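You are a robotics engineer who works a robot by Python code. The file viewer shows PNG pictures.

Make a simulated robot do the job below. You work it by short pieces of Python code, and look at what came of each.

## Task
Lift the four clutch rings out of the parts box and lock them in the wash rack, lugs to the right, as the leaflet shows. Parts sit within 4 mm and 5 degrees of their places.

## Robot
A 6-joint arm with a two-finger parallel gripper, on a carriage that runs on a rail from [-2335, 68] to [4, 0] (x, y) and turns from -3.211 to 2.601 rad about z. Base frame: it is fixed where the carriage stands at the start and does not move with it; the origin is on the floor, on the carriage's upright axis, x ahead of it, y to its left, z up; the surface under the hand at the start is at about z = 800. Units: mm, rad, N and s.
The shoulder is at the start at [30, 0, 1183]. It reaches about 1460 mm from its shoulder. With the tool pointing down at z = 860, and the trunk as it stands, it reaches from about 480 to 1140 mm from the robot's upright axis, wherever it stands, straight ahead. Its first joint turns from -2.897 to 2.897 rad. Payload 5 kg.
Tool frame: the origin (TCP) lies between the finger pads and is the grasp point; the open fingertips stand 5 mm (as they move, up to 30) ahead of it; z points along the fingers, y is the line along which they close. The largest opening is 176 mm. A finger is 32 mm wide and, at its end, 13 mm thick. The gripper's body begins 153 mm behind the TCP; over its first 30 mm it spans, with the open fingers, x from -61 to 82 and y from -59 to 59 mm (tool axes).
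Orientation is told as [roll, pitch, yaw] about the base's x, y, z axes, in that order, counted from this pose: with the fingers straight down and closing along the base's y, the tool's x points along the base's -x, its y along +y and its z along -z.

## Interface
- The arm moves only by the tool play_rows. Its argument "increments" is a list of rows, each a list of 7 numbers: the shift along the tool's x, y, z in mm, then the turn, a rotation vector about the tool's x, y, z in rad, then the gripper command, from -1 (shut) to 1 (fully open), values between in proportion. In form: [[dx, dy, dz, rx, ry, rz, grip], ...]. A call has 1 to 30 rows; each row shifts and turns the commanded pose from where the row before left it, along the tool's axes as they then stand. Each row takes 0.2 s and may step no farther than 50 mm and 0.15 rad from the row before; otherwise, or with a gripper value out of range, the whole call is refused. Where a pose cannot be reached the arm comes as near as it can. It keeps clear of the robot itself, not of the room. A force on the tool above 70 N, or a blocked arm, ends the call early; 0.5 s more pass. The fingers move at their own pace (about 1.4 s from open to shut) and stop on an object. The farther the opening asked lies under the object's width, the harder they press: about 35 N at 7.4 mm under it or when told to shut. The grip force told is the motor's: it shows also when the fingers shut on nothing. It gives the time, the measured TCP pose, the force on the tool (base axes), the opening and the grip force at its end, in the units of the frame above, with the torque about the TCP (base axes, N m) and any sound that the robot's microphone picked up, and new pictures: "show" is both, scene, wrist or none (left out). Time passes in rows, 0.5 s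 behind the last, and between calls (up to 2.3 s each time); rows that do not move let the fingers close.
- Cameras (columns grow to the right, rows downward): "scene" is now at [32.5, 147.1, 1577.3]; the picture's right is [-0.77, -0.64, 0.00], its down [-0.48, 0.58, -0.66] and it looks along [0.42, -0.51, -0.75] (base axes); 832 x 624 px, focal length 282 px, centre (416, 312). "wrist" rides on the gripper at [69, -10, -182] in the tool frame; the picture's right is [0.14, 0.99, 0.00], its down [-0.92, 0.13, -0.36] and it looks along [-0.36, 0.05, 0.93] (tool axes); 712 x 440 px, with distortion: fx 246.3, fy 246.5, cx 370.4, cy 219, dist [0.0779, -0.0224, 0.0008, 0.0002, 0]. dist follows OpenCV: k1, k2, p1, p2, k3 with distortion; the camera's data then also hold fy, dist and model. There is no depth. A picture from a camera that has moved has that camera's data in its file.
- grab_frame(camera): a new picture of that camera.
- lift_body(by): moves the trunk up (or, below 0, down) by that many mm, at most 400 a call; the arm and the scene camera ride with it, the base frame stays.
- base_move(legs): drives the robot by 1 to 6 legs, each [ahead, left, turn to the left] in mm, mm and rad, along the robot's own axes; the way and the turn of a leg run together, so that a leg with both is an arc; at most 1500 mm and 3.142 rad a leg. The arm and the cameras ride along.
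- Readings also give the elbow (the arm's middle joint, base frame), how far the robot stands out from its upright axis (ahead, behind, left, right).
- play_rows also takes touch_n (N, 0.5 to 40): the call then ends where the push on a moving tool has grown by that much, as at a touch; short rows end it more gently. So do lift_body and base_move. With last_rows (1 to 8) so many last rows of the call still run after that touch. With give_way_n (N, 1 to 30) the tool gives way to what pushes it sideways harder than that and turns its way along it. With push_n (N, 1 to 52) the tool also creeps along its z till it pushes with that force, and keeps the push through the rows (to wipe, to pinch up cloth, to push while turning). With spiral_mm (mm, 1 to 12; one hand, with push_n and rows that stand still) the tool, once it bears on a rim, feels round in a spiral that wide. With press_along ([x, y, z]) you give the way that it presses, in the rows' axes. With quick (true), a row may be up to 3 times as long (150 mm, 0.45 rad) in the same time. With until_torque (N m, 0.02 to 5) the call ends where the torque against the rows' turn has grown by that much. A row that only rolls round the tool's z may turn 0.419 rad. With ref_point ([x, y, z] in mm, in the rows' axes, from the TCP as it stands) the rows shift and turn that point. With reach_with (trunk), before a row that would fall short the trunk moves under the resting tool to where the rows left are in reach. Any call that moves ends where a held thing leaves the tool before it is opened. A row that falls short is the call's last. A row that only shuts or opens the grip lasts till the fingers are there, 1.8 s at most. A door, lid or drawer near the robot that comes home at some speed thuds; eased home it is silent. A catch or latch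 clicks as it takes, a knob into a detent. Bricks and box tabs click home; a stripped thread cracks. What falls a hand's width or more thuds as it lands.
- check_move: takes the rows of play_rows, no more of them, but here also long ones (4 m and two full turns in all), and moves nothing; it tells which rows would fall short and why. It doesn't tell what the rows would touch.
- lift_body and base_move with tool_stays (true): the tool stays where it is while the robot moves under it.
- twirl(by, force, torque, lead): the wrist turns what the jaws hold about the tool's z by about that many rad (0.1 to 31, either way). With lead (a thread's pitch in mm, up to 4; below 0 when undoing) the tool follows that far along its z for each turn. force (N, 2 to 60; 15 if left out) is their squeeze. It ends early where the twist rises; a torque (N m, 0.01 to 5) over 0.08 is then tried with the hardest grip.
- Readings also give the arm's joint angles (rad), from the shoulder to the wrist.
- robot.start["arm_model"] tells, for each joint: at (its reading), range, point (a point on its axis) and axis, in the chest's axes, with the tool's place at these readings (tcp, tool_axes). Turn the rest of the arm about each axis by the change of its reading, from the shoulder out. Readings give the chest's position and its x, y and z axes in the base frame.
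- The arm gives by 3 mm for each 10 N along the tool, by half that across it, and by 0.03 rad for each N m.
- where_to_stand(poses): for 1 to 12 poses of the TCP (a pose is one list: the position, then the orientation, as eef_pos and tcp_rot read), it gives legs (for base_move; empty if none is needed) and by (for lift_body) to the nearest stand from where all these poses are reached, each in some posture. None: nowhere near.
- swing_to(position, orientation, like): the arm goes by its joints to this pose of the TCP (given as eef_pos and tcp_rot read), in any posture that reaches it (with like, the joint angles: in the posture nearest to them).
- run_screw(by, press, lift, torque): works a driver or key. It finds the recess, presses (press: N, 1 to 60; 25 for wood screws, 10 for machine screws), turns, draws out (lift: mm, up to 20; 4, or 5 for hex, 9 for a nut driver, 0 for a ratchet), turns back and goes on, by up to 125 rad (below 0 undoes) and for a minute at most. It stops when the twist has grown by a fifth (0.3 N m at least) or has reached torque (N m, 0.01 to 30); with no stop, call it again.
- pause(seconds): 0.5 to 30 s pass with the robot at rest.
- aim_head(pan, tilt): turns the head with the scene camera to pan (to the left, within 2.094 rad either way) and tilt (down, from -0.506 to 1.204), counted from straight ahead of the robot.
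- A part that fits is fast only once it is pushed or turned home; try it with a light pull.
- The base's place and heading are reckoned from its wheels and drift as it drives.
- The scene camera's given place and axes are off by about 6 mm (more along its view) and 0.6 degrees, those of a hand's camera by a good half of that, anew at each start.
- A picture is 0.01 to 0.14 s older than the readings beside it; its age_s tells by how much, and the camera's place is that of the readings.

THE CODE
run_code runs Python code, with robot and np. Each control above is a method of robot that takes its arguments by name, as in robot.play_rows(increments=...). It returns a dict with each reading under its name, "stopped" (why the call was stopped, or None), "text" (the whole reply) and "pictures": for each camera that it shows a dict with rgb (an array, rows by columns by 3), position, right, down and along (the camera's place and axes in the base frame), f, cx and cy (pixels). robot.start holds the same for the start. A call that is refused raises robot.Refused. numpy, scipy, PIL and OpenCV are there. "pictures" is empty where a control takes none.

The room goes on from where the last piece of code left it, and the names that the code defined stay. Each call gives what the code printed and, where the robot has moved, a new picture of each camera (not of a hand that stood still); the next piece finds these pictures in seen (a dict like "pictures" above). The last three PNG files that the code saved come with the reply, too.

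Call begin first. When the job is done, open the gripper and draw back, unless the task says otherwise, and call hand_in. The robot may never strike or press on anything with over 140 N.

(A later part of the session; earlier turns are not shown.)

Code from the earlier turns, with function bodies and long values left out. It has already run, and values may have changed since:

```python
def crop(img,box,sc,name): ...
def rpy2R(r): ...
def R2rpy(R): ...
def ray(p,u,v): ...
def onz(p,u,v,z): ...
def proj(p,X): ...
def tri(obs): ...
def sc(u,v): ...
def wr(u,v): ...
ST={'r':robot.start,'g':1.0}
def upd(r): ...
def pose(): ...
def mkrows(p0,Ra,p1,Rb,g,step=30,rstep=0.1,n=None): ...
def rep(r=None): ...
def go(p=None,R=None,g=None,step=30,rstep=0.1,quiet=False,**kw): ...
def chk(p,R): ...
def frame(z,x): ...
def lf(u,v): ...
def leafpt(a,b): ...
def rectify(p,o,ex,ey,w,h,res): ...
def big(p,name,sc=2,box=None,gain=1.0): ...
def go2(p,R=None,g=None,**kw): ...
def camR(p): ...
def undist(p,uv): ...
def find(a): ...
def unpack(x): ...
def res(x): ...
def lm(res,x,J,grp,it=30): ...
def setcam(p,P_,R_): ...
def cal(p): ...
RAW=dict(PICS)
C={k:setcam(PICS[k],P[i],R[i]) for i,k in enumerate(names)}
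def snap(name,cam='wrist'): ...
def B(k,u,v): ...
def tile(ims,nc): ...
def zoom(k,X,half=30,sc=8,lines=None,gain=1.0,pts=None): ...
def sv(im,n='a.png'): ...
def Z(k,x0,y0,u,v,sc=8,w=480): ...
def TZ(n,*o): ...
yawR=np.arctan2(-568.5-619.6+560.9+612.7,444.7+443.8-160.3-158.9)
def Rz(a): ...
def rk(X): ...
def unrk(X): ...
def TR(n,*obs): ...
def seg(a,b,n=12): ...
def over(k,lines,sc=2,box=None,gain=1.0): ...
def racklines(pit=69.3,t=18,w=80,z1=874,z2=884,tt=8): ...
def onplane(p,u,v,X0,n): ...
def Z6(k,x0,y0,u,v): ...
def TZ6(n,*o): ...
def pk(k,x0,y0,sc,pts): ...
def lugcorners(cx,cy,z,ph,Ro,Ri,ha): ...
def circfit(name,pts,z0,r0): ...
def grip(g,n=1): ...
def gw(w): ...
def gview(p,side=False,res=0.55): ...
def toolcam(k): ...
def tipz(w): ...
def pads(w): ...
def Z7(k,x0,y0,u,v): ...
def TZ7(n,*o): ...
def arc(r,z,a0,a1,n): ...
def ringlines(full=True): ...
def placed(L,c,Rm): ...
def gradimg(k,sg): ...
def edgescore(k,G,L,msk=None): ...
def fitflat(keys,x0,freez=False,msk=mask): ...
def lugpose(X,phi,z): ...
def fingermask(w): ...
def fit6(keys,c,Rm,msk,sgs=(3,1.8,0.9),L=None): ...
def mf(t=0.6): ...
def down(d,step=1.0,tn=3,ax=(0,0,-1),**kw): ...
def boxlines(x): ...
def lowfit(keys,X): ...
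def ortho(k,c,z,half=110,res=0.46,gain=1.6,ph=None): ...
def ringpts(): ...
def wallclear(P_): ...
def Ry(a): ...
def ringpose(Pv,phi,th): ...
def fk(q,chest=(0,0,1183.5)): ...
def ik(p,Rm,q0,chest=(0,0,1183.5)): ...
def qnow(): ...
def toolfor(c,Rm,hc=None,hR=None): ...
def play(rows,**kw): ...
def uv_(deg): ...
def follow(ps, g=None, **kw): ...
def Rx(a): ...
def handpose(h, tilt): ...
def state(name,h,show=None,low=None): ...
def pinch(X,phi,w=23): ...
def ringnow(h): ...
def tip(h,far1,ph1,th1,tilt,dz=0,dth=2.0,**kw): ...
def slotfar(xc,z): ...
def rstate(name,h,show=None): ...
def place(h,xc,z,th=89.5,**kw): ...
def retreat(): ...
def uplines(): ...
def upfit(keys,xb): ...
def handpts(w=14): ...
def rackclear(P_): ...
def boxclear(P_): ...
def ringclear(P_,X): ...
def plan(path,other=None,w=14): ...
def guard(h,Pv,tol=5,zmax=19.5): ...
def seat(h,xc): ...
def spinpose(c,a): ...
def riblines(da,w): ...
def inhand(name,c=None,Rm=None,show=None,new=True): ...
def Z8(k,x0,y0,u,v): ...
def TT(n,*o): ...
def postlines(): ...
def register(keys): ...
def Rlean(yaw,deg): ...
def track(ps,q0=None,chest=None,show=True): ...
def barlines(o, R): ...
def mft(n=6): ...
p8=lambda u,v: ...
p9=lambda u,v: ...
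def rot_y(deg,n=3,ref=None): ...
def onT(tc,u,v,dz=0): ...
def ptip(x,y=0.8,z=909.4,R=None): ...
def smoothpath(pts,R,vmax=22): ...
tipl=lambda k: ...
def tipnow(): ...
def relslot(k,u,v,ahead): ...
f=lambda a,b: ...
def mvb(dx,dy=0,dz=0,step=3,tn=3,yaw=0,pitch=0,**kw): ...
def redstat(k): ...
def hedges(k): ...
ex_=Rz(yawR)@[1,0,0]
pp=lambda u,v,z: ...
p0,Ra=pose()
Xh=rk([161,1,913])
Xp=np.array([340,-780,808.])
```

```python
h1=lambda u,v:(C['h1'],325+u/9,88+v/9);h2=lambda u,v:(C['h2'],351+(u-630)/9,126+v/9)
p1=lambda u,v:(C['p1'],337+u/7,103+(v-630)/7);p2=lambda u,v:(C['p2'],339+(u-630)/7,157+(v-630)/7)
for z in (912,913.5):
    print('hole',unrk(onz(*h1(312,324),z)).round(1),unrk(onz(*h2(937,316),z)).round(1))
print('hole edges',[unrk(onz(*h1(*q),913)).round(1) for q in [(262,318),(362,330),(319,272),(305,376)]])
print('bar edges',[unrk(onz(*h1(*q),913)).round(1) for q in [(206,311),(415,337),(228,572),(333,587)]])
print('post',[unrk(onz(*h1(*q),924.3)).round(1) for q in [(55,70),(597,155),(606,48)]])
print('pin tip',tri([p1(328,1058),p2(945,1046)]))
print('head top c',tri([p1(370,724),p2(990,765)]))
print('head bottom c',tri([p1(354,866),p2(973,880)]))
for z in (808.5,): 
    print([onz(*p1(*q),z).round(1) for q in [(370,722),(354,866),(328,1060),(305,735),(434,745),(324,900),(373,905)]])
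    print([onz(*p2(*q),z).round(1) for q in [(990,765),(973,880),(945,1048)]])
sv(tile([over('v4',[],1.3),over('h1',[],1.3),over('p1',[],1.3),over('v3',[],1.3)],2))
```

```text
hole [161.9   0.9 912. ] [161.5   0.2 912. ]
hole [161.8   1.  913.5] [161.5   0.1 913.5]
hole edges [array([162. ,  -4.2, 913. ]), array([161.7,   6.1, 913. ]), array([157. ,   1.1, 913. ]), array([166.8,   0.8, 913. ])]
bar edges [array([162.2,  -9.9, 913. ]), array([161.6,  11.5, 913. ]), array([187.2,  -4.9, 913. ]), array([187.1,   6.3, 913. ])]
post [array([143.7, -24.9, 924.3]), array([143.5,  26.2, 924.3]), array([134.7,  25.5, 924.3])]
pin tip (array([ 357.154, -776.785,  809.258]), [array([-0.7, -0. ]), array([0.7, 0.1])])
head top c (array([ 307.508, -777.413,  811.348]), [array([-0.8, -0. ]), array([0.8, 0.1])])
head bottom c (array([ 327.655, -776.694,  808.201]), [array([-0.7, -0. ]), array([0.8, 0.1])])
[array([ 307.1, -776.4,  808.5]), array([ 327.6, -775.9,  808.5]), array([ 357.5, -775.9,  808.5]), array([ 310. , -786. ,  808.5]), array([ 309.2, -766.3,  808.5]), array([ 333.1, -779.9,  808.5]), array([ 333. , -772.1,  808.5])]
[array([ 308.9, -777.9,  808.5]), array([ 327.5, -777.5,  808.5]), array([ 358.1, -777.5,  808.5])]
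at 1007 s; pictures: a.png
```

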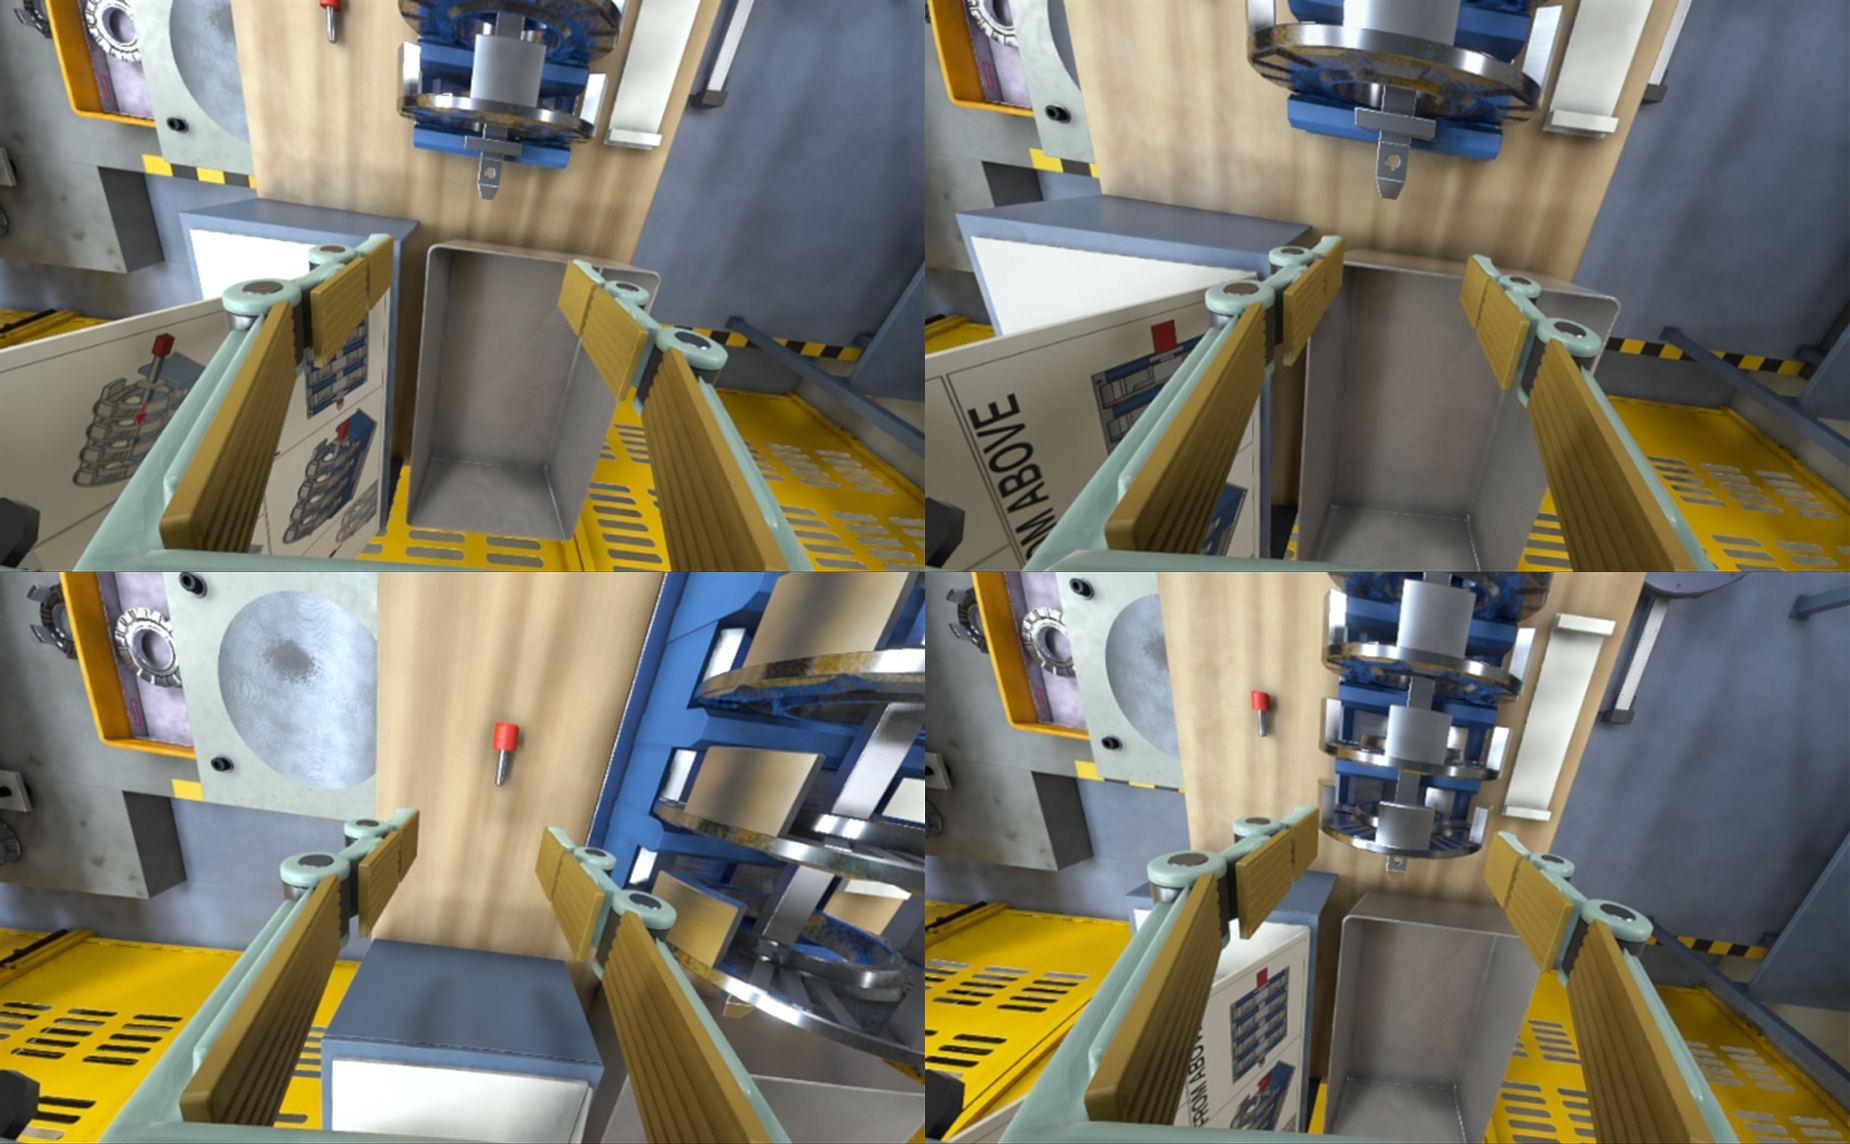

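```python
s=1.3
print('ped',tri([(C['v4'],418/s,222/s),(C['h1'],388/s,226/s),(C['v3'],412/s,303/s)]))
print('ped2',tri([(C['v4'],181/s,213/s),(C['h1'],32/s,213/s),(C['p1'],322/s,467/s)]))
def plane(k,a,b):
    o,d1=ray(C[k],*a);_,d2=ray(C[k],*b);n=np.cross(d1,d2);return o,n/np.linalg.norm(n)
o,n=plane('v3',(384/s,374/s),(200/s,470/s)) if False else plane('v4',(5/s,351/s),(222/s,297/s))
for k,q in [('h1',(5,369)),('h1',(281,287)),('v3',(384,374)),('v3',(285,410)),('v3',(130,548))]:
    oo,d=ray(C[k],q[0]/s,q[1]/s);print(k,(oo+d*((o-oo)@n)/(d@n)).round())
Xhole=rk([161.7,0.6,913.2]);print(Xhole)
ypin=np.radians(0.3)
for th in (50,55):
  for psi in (0,30,45):
    print(th,psi)
    Rp=Rlean(ypin,th);Ri=Rlean(yawR+np.radians(psi),th-90)
    track([((290,-777,900),Rp),((300,-777,825),Rp),((300,-777,1060),Rlean(0,10)),((470,-600,1060),Rlean(psi*np.pi/360,-10)),(Xhole+[12,0,70],Ri),(Xhole+[12,0,30],Ri)])
```

```text
ped (array([ 542.681, -681.041,  798.577]), [array([1. , 0.2]), array([-1.5,  0.2]), array([ 0.1, -0.3])])
ped2 (array([ 534.982, -886.873,  919.83 ]), [array([0.5, 0. ]), array([-0.8,  0.1]), array([-0. , -0.2])])
h1 [ 495. -645. 1119.]
h1 [ 535. -681.  998.]
v3 [ 537. -673.  979.]
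v3 [ 558. -751. 1012.]
v3 [ 532. -756. 1135.]
[ 463.588 -593.942  913.2  ]
50 0
[ 290 -777  900] [ 0.   -0.87  0.01] [ 1.22  0.82  1.64  1.3   0.85 -2.24] err 0.0
[ 300 -777  825] [ 0.   -0.87  0.01] [ 1.21  0.91  1.64  1.38  0.82 -2.35] err 0.0
[ 300 -777 1060] [ 0.   -0.17  0.  ] [ 1.01  0.73  1.17  0.16  1.15 -1.07] err 0.0
[ 470 -600 1060] [0.   0.17 0.  ] [ 0.66  0.85  0.93 -0.11  1.5  -0.65] err 0.0
[ 476. -594.  983.] [-0.    0.7  -0.03] [ 0.57  1.33  0.16 -0.44  2.21 -0.71] err 7.0
[ 476. -594.  943.] [-0.    0.7  -0.03] [ 0.57  1.36  0.16 -0.42  2.18 -0.69] err 3.3
50 30
[ 290 -777  900] [ 0.   -0.87  0.01] [ 1.22  0.82  1.64  1.3   0.85 -2.24] err 0.0
[ 300 -777  825] [ 0.   -0.87  0.01] [ 1.21  0.91  1.64  1.38  0.82 -2.35] err 0.0
[ 300 -777 1060] [ 0.   -0.17  0.  ] [ 1.01  0.73  1.17  0.16  1.15 -1.07] err 0.0
[ 470 -600 1060] [-0.    0.17  0.26] [ 0.65  0.83  0.97 -0.14  1.45 -0.89] err 0.0
[ 476. -594.  983.] [0.  0.7 0.5] [ 0.5   1.03  0.85 -0.57  1.67 -0.93] err 0.0
[ 476. -594.  943.] [0.  0.7 0.5] [ 0.5   1.05  0.89 -0.57  1.62 -0.9 ] err 0.0
50 45
[ 290 -777  900] [ 0.   -0.87  0.01] [ 1.22  0.82  1.64  1.3   0.85 -2.24] err 0.0
[ 300 -777  825] [ 0.   -0.87  0.01] [ 1.21  0.91  1.64  1.38  0.82 -2.35] err 0.0
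[ 300 -777 1060] [ 0.   -0.17  0.  ] [ 1.01  0.73  1.17  0.16  1.15 -1.07] err 0.0
[ 470 -600 1060] [0.   0.17 0.39] [ 0.65  0.81  1.   -0.15  1.42 -1.01] err 0.0
[ 476. -594.  983.] [0.   0.7  0.76] [ 0.48  0.93  1.09 -0.66  1.43 -1.04] err 0.0
[ 476. -594.  943.] [0.   0.7  0.76] [ 0.48  0.95  1.11 -0.67  1.39 -1.01] err 0.0
55 0
[ 290 -777  900] [-0.   -0.96  0.01] [ 1.24  0.84  1.66  1.4   0.91 -2.34] err 0.0
[ 300 -777  825] [-0.   -0.96  0.01] [ 1.23  0.94  1.65  1.48  0.89 -2.45] err 0.0
[ 300 -777 1060] [ 0.   -0.17  0.  ] [ 1.01  0.73  1.17  0.16  1.15 -1.07] err 0.0
[ 470 -600 1060] [0.   0.17 0.  ] [ 0.66  0.85  0.93 -0.11  1.5  -0.65] err 0.0
[ 476. -594.  983.] [ 0.    0.61 -0.03] [ 0.59  1.24  0.34 -0.35  2.07 -0.65] err 0.0
[ 476. -594.  943.] [ 0.    0.61 -0.03] [ 0.59  1.23  0.45 -0.34  1.98 -0.61] err 0.0
55 30
[ 290 -777  900] [-0.   -0.96  0.01] [ 1.24  0.84  1.66  1.4   0.91 -2.34] err 0.0
[ 300 -777  825] [-0.   -0.96  0.01] [ 1.23  0.94  1.65  1.48  0.89 -2.45] err 0.0
[ 300 -777 1060] [ 0.   -0.17  0.  ] [ 1.01  0.73  1.17  0.16  1.15 -1.07] err 0.0
[ 470 -600 1060] [-0.    0.17  0.26] [ 0.65  0.83  0.97 -0.14  1.45 -0.89] err 0.0
[ 476. -594.  983.] [0.   0.61 0.5 ] [ 0.52  0.99  0.9  -0.51  1.6  -0.94] err 0.0
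[ 476. -594.  943.] [0.   0.61 0.5 ] [ 0.52  1.01  0.94 -0.51  1.55 -0.91] err 0.0
55 45
[ 290 -777  900] [-0.   -0.96  0.01] [ 1.24  0.84  1.66  1.4   0.91 -2.34] err 0.0
[ 300 -777  825] [-0.   -0.96  0.01] [ 1.23  0.94  1.65  1.48  0.89 -2.45] err 0.0
[ 300 -777 1060] [ 0.   -0.17  0.  ] [ 1.01  0.73  1.17  0.16  1.15 -1.07] err 0.0
[ 470 -600 1060] [0.   0.17 0.39] [ 0.65  0.81  1.   -0.15  1.42 -1.01] err 0.0
[ 476. -594.  983.] [-0.    0.61  0.76] [ 0.5   0.9   1.1  -0.59  1.39 -1.07] err 0.0
[ 476. -594.  943.] [-0.    0.61  0.76] [ 0.5   0.93  1.13 -0.6   1.34 -1.04] err 0.0
at 1007 s; pictures: none, as the robot has not moved
```

```python
ypin=np.radians(0.4);Rp=Rlean(ypin,55)
go((290,-780,900),Rlean(ypin,35),g=gw(40),quiet=True)
go2((290,-776.8,856),Rp);snap('p3')
def pinlines(o,R):
    # o: centre of the head's underside; R[:,0]: toward the tip
    a=np.linspace(0,2*np.pi,25);T=lambda P:np.array(P,float)@R.T+o;L=[]
    for x,r in [(-20,9.3),(0,9.3),(27,3.9)]: L.append(T(np.c_[x+0*a,r*np.cos(a),r*np.sin(a)]))
    for s_ in(-1,1):
        L.append(T([[-20,s_*9.3,0],[0,s_*9.3,0]]));L.append(T([[0,s_*3.9,0],[27,s_*3.9,0],[30,s_*2,0],[30,0,0]]))
    return L
op=np.array([327.6,-776.7,808.8])
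sv(tile([zoom('p3',op,45,7),zoom('p3',op,45,7,pinlines(op,Rz(ypin)))],2))
```

```text
pos [288.4, -777.3, 854.4] rot [0.003, -0.96, 0.008] F [0.0, -0.1, 0.3] op 39.9 q [1.251, 0.897, 0.0, 1.662, 1.438, 0.904, -2.41] None
at 1010 s; pictures: scene, wrist, a.png
```

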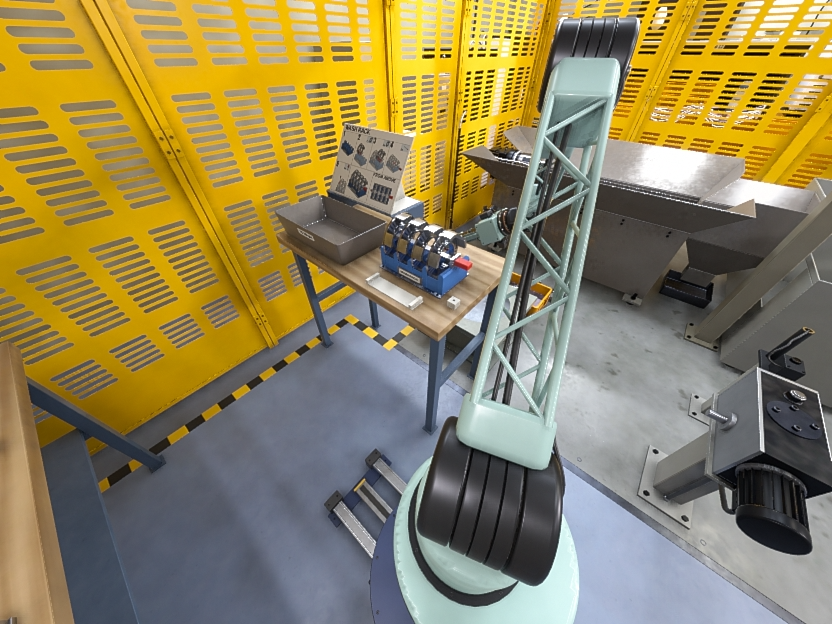

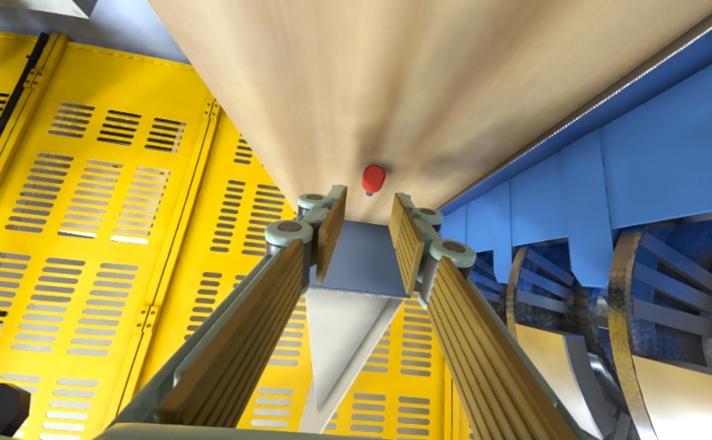

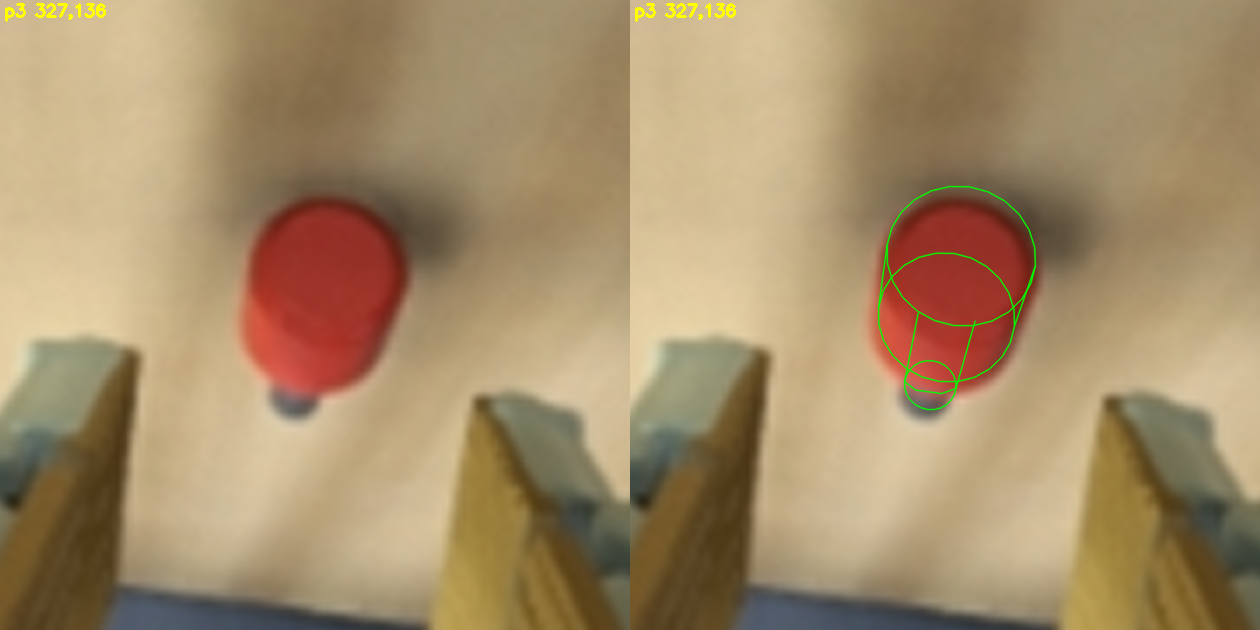

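```python
go2((302.6,-776.8,840),Rp,g=gw(36))
r=down(14,step=0.7,tn=3)
zt=pose()[0][2];print('touch',zt,r['stopped'])
down(2.2,step=1.1,tn=0,ax=(0,0,1));mft(1);snap('p4')
op=np.array([327.6,-776.8,810.4])
sv(tile([zoom('p4',op,45,7),zoom('p4',op,45,7,pinlines(op,Rz(ypin)))],2))
```

```text
pos [301.4, -777.8, 840.1] rot [-0.012, -0.956, 0.021] F [-0.3, 0.3, 0.0] op 35.9 q [1.236, 0.916, 0.0, 1.653, 1.461, 0.89, -2.431] None
pos [303.3, -777.8, 831.2] rot [-0.01, -0.956, 0.019] F [0.4, -0.3, 0.9] T [0.0, -0.02, -0.01] op 35.9 gf 0.0 stopped in row 18: the force o
touch 831.2 stopped in row 18: the force on the tool changed by as much as was asked; the commanded pose now lies on the row's line, as far along as the tool got
pos [303.0, -778.2, 833.9] rot [-0.012, -0.956, 0.021] F [1.4, -0.5, 0.1] T [-0.01, 0.0, 0.05] op 35.9 gf 0.0 
F [ 0.3  -0.04  0.25] T [-0.02  0.03  0.03] +- [0. 0. 0.] pos [303.0, -778.2, 833.9] [-0.012, -0.956, 0.021] gf 0.0
at 1017 s; pictures: scene, wrist, a.png
```

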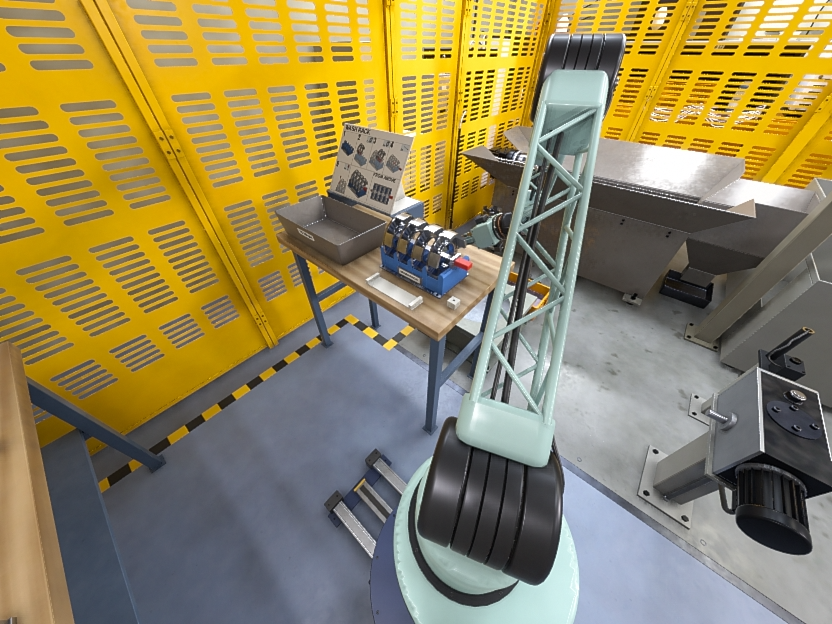

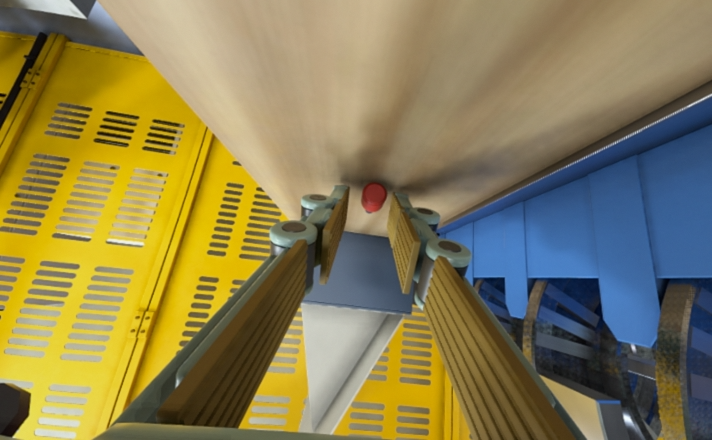

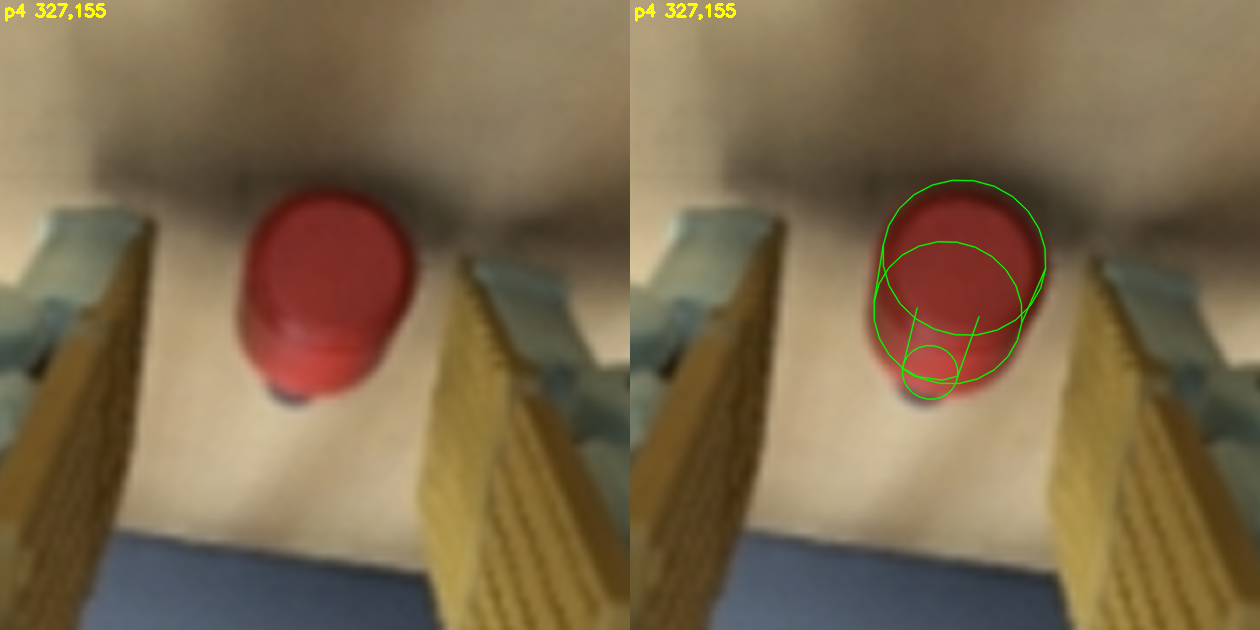

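```python
p0,Ra=pose()
go(p0+[0,2.0,-0.8],Rp,quiet=True);snap('p5')
grip(gw(26),2);grip(gw(14),3);mft(1);snap('p6');Pg2=pose()
down(25,step=5,tn=0,ax=(0,0,1));mft(2);snap('p7')
sv(tile([over(k,[],7,(335,165,415,235),gain=1.4) for k in ('p5','p6','p7')],3))
```

```text
F [-0.09  0.19  0.33] T [ 0.   -0.02 -0.01] +- [0. 0. 0.] pos [303.0, -774.9, 830.5] [0.006, -0.959, 0.0] gf 20.2
pos [302.5, -777.2, 856.0] rot [0.004, -0.958, 0.003] F [-0.2, 0.2, -0.6] T [0.02, 0.04, 0.02] op 19.7 gf 20.2 
F [ 0.06 -0.12 -0.04] T [ 0.005  0.005 -0.035] +- [0.004 0.004 0.004] pos [302.5, -777.3, 855.8] [0.005, -0.959, 0.003] gf 20.2
at 1023 s; pictures: scene, wrist, a.png
```

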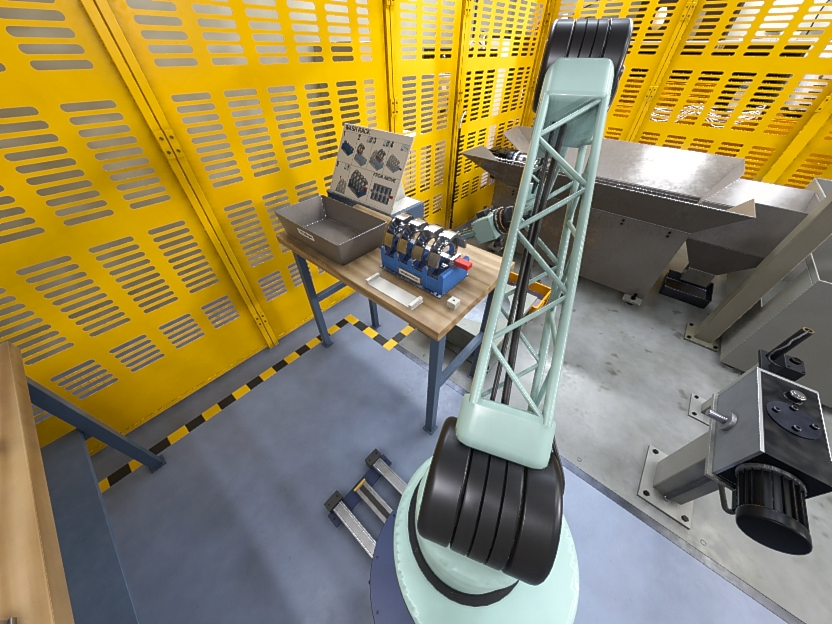

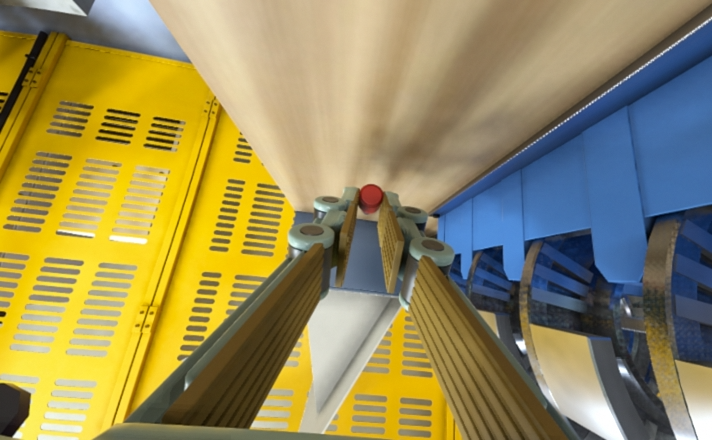

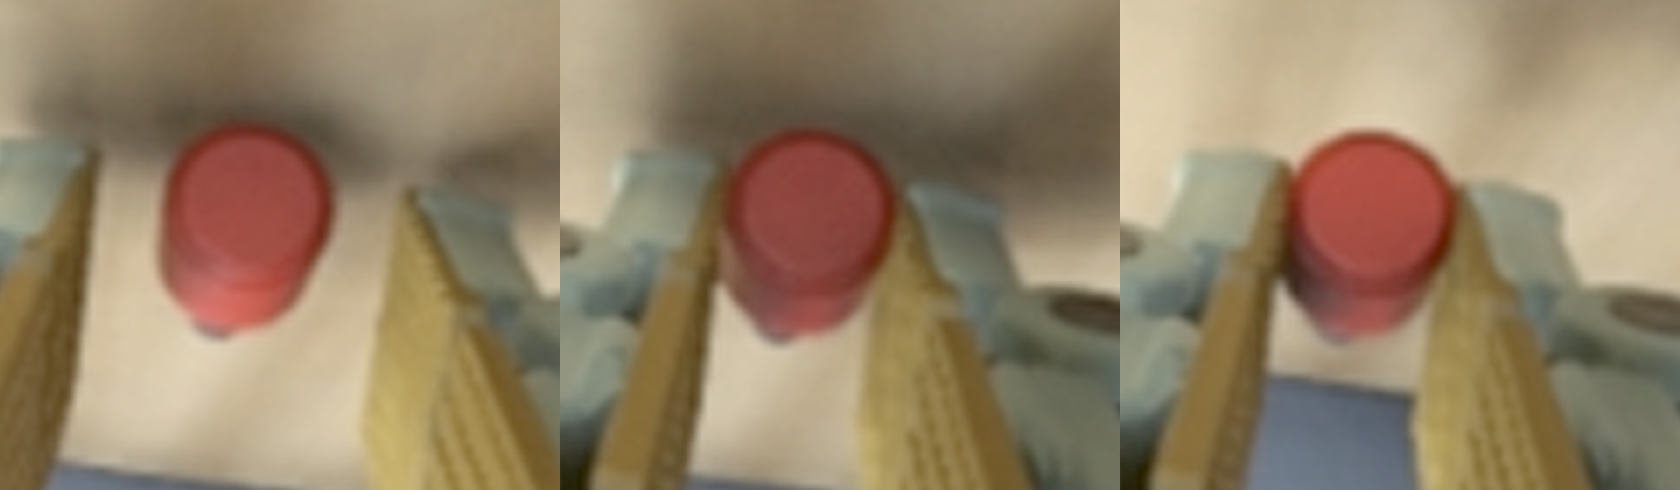

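```python
pg2,Rg2=Pg2
aT=Rg2.T@np.array([1,0,0.]);aT[1]=0;aT/=np.linalg.norm(aT)
tc=toolcam('p7');o,d=ray(tc,335+249/7,165+207/7)
topT=o+d*((307.6-pg2[0])-o@aT)/(d@aT);print('head top in tool',topT,'world',pg2+Rg2@topT)
undT=topT+aT*20;undT[1]=0;tipT=undT+aT*30
PT=np.c_[aT,[0,1,0],np.cross(aT,[0,1,0])]
sv(tile([zoom('p7',pose()[0]+pose()[1]@undT,30,9,None,gain=1.3)],1))
C['tmp']=tc;sv(zoom('tmp',undT,30,10,pinlines(undT,PT),gain=1.3))
thg=np.degrees(np.arctan2(aT[2],-aT[0]));print('theta',thg)
Ri=Rlean(yawR+np.radians(25),thg-90);print(Ri@aT)
def ppin(tip): return np.array(tip)-Ri@tipT
PA=ppin(Xhole+[0,0,12]+Rz(yawR+np.radians(25))@[-0,22,0]);print(PA)
go((300,-777,960),Rlean(0,40),quiet=True)
go((320,-770,1085),Rlean(0,10),quiet=True)
go((460,-610,1095),Rlean(np.radians(12),-10),quiet=True)
go(PA+[0,0,90],Ri,quiet=True)
go2(PA+[0,0,25],Ri);snap('q1')
```

```text
head top in tool [13.432 -0.284 15.043] world [ 307.601 -775.094  810.864]
theta 54.94616765727485
[ 0.  0. -1.]
[ 472.802 -565.931  979.8  ]
pos [473.2, -566.4, 1004.5] rot [0.0, 0.611, 0.414] F [-0.3, 0.2, -0.2] op 19.7 q [0.511, 0.976, 0.0, 0.887, -0.476, 1.669, -0.871] None
at 1031 s; pictures: scene, wrist, a.png
```

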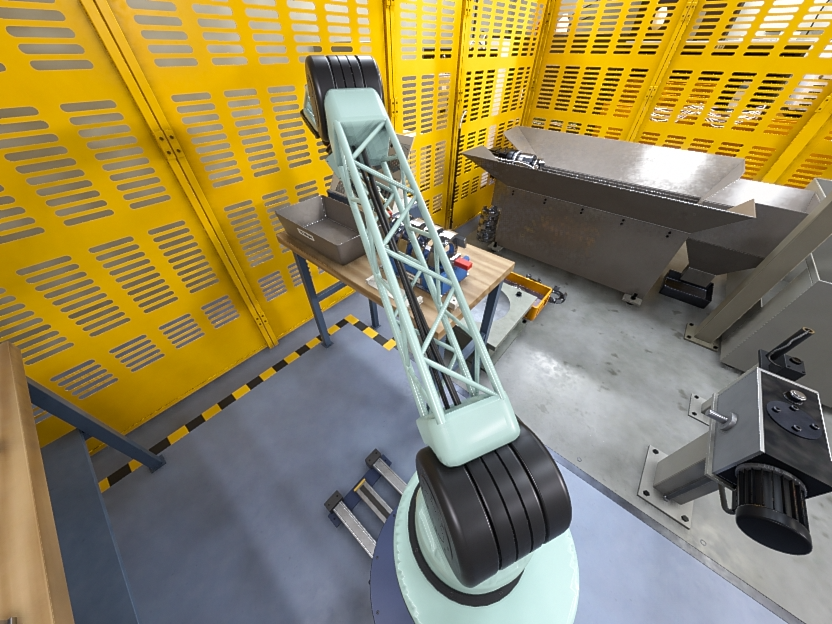

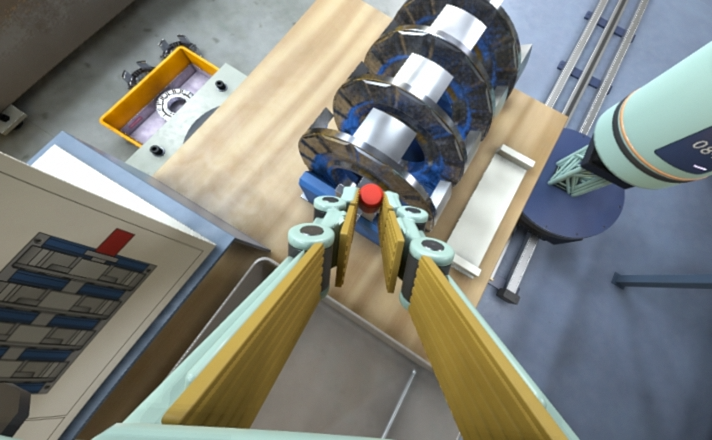

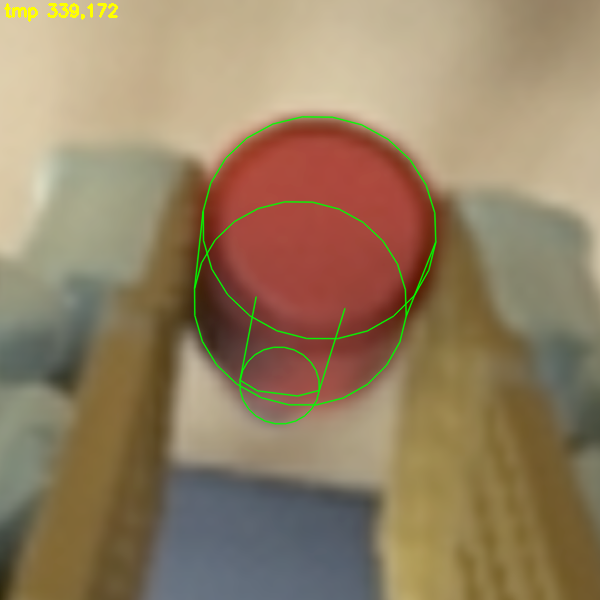

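```python
go2(ppin(Xhole+[0,0,35]),Ri);snap('q2')
a_=np.linspace(0,2*np.pi,25);HL=[Xhole+np.c_[4.9*np.cos(a_),4.9*np.sin(a_),0*a_]]
sv(tile([zoom('q2',Xhole,35,9,None,gain=1.3),zoom('q2',Xhole,35,9,HL,gain=1.3)],2))
```

```text
pos [483.1, -586.2, 1002.5] rot [-0.001, 0.606, 0.408] F [-0.2, -0.4, 0.1] op 19.7 q [0.527, 1.021, 0.0, 0.791, -0.478, 1.707, -0.902] None
at 1033 s; pictures: scene, wrist, a.png
```

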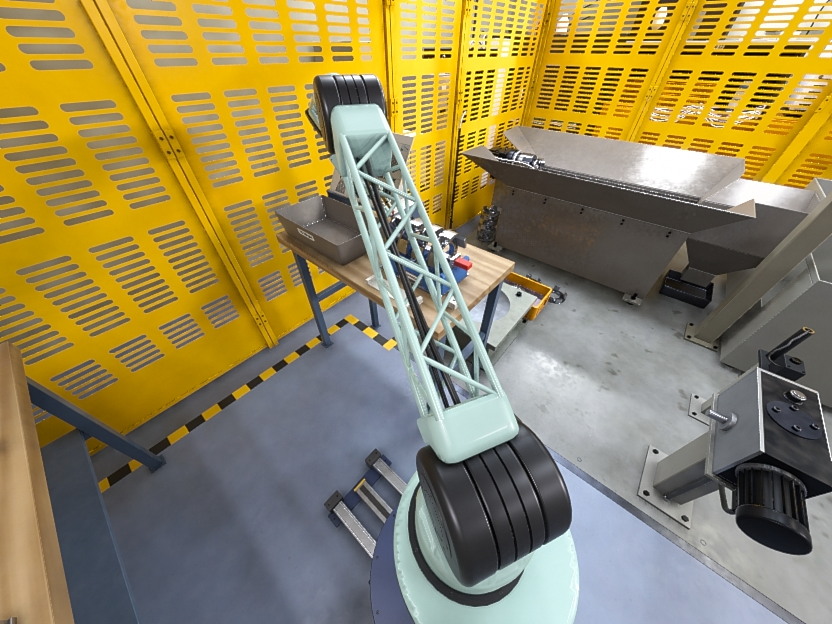

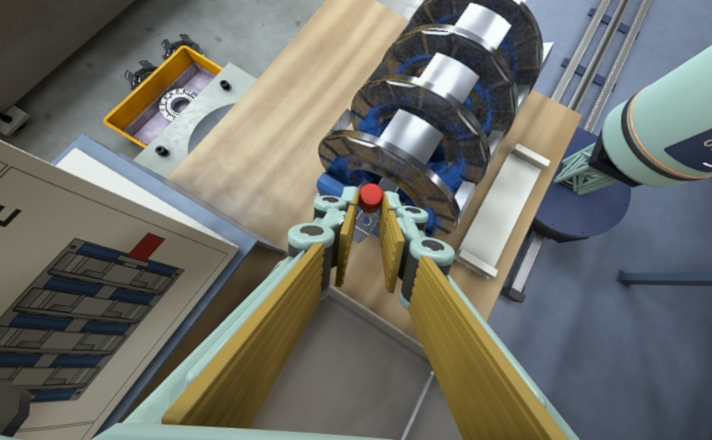

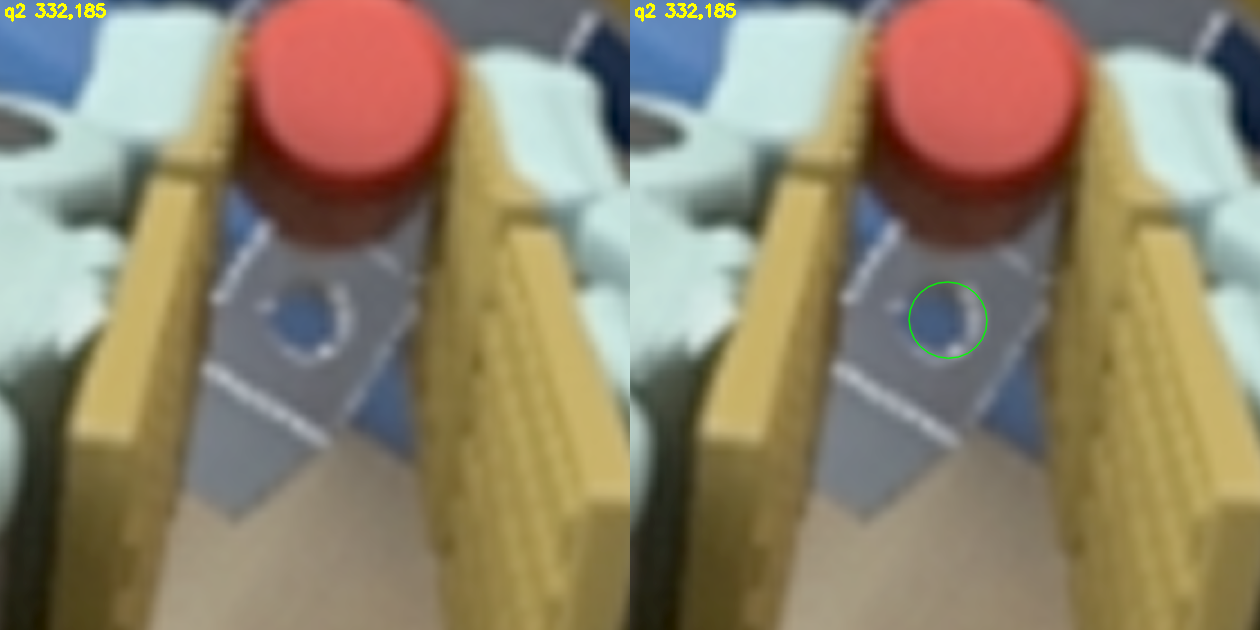

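```python
def relhole(k,u,v):
    p,R=RAW[k]['tcp'];tc=toolcam(k);o,d=ray(tc,u,v)
    ow=p+R@o;dw=R@d;X=ow+dw*(Xhole[2]-ow[2])/dw[2];tip=p+R@tipT;ax=R@aT
    e=X-(tip+ax*(Xhole[2]-tip[2])/ax[2]);print('hole-axis',e.round(2),'height',(tip[2]-Xhole[2]).round(1),'hole',X.round(1));return e
e=relhole('q2',332+308/9,185+317/9)
p0,Ra=pose();v=Ra.T@(e+[0,0,-20])
play([[*map(float,v/5),0,0,0,ST['g']]]*5);mft(1);snap('q3')
sv(tile([zoom('q3',Xhole,35,9,None,gain=1.3),zoom('q3',Xhole,35,9,HL,gain=1.3)],2))
```

```text
hole-axis [-0.09  1.98  0.  ] height 34.6 hole [ 465.5 -591.9  913.2]
F [-0.12  0.07 -0.39] T [-0.02 -0.01 -0.02] +- [0. 0. 0.] pos [482.5, -584.3, 983.3] [0.0, 0.605, 0.406] gf 20.3
at 1035 s; pictures: scene, wrist, a.png
```

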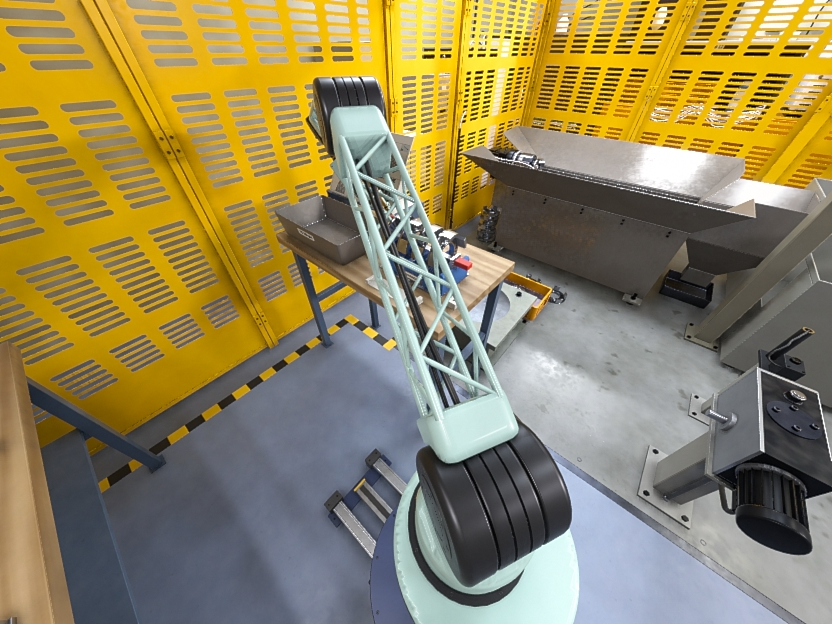

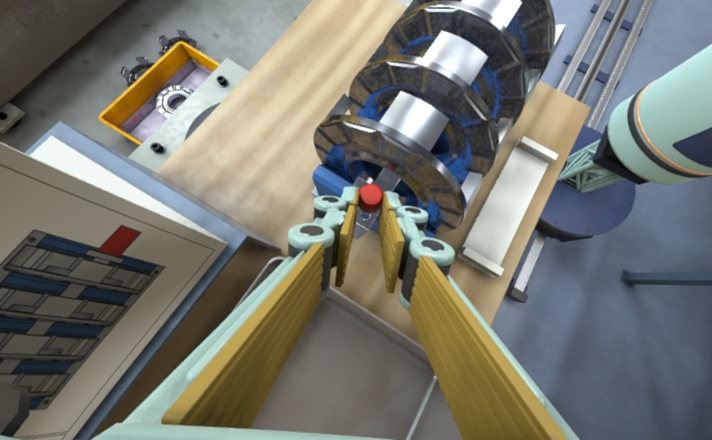

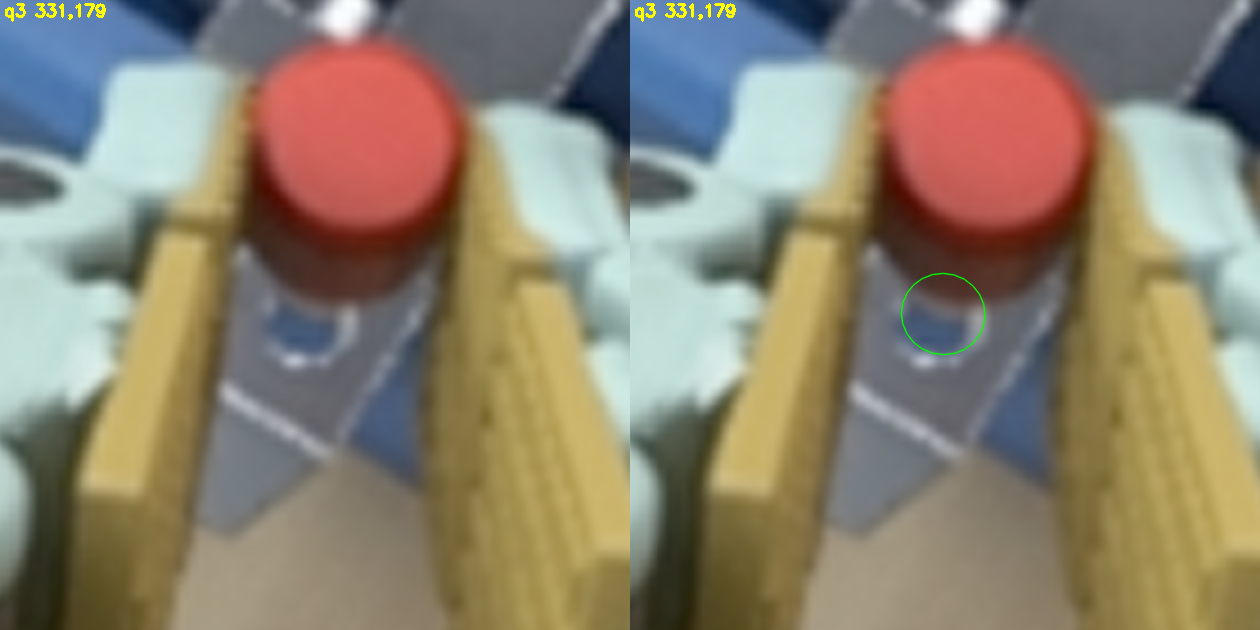

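```python
e=relhole('q3',331+308/9,179+320/9)
p0,Ra=pose();v=Ra.T@(e+[0,0,-9])
play([[*map(float,v/3),0,0,0,ST['g']]]*3);mft(1)
def ph():
    p,R=pose();t=p+R@tipT;print('tip',t.round(1),'height',round(t[2]-Xhole[2],1));return t[2]-Xhole[2]
h=ph();snap('q4')
r=down(h+12,step=0.8,tn=2.5);mft(2);ph();snap('q5')
sv(tile([zoom(k,Xhole,35,9,None,gain=1.3) for k in ('q4','q5')],2))
```

```text
hole-axis [-0.29 -0.79  0.  ] height 15.4 hole [ 464.6 -592.7  913.2]
F [-0.04  0.54  0.17] T [-0.03 -0.02 -0.04] +- [0. 0. 0.] pos [481.6, -585.3, 974.2] [0.0, 0.605, 0.408] gf 19.6
tip [ 463.9 -592.9  919.5] height 6.3
pos [482.7, -585.0, 954.8] rot [0.0, 0.607, 0.408] F [-0.4, -0.2, 0.1] T [0.03, 0.01, -0.01] op 19.7 gf 20.4 
F [ 0.12 -0.06 -0.34] T [-0.005  0.015  0.015] +- [0.004 0.011 0.004] pos [482.7, -584.9, 955.0] [0.0, 0.605, 0.408] gf 20.1
tip [ 465.  -592.5  900.3] height -12.9
at 1042 s; pictures: scene, wrist, a.png
```

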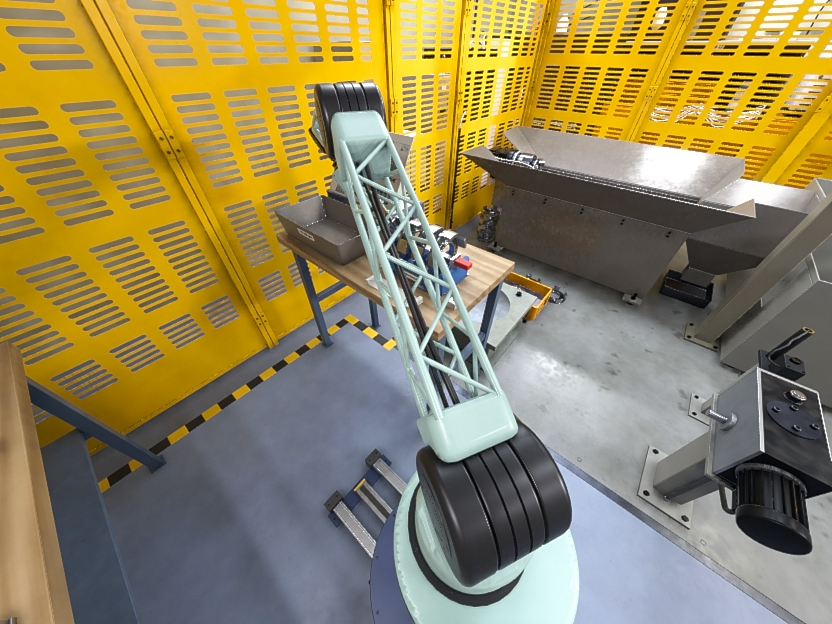

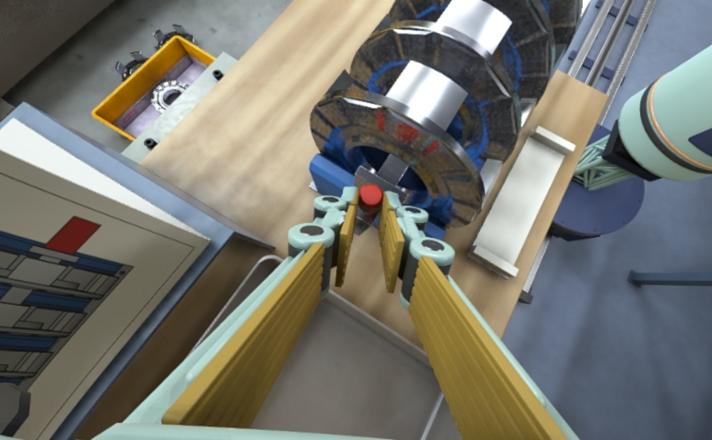

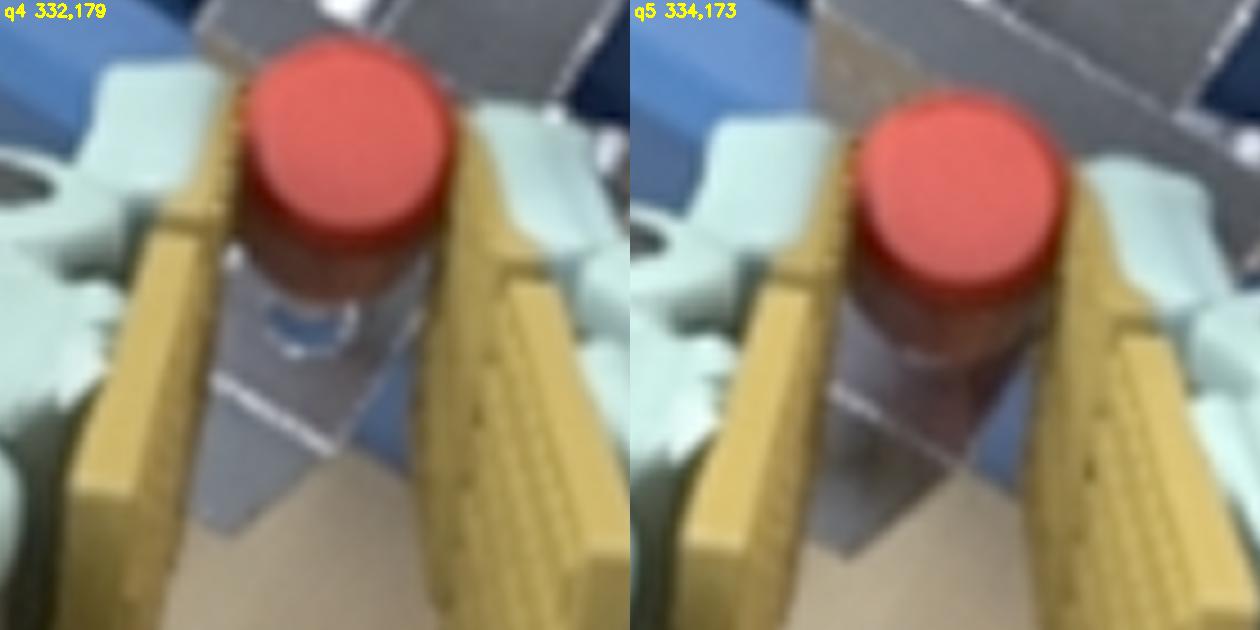

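```python
r=down(16,step=0.8,tn=2.5);mft(1);ph()
if r['stopped']: down(1.2,step=1.2,tn=0,ax=(0,0,1))
grip(gw(30),3);mft(1);snap('q6')
p0,Ra=pose()
go(p0-Ra[:,2]*25+[0,0,15],Ra,step=8,quiet=True);snap('q7')
go(pose()[0]-Ra[:,2]*30+[0,0,10],Ra,g=gw(90),quiet=True);snap('q8')
sv(tile([zoom(k,Xhole,40,7,None,gain=1.3) for k in ('q6','q7','q8')],3))
```

```text
pos [481.2, -585.6, 942.6] rot [0.0, 0.605, 0.408] F [0.5, 0.5, 0.0] T [-0.02, 0.01, -0.01] op 19.7 gf 20.3 stopped in row 18: the force o
F [0.4  0.25 0.29] T [ 0.01 -0.03  0.  ] +- [0. 0. 0.] pos [482.1, -586.7, 942.6] [0.0, 0.605, 0.408] gf 20.4
tip [ 464.4 -594.3  887.9] height -25.3
pos [480.1, -586.1, 943.2] rot [0.0, 0.605, 0.406] F [0.3, 0.0, -0.3] T [-0.01, 0.0, -0.02] op 19.7 gf 20.3 
F [-0.14 -0.09 -0.05] T [ 0.01 -0.02  0.03] +- [0. 0. 0.] pos [480.1, -586.0, 943.1] [0.0, 0.605, 0.408] gf 0.0
at 1051 s; pictures: scene, wrist, a.png
```

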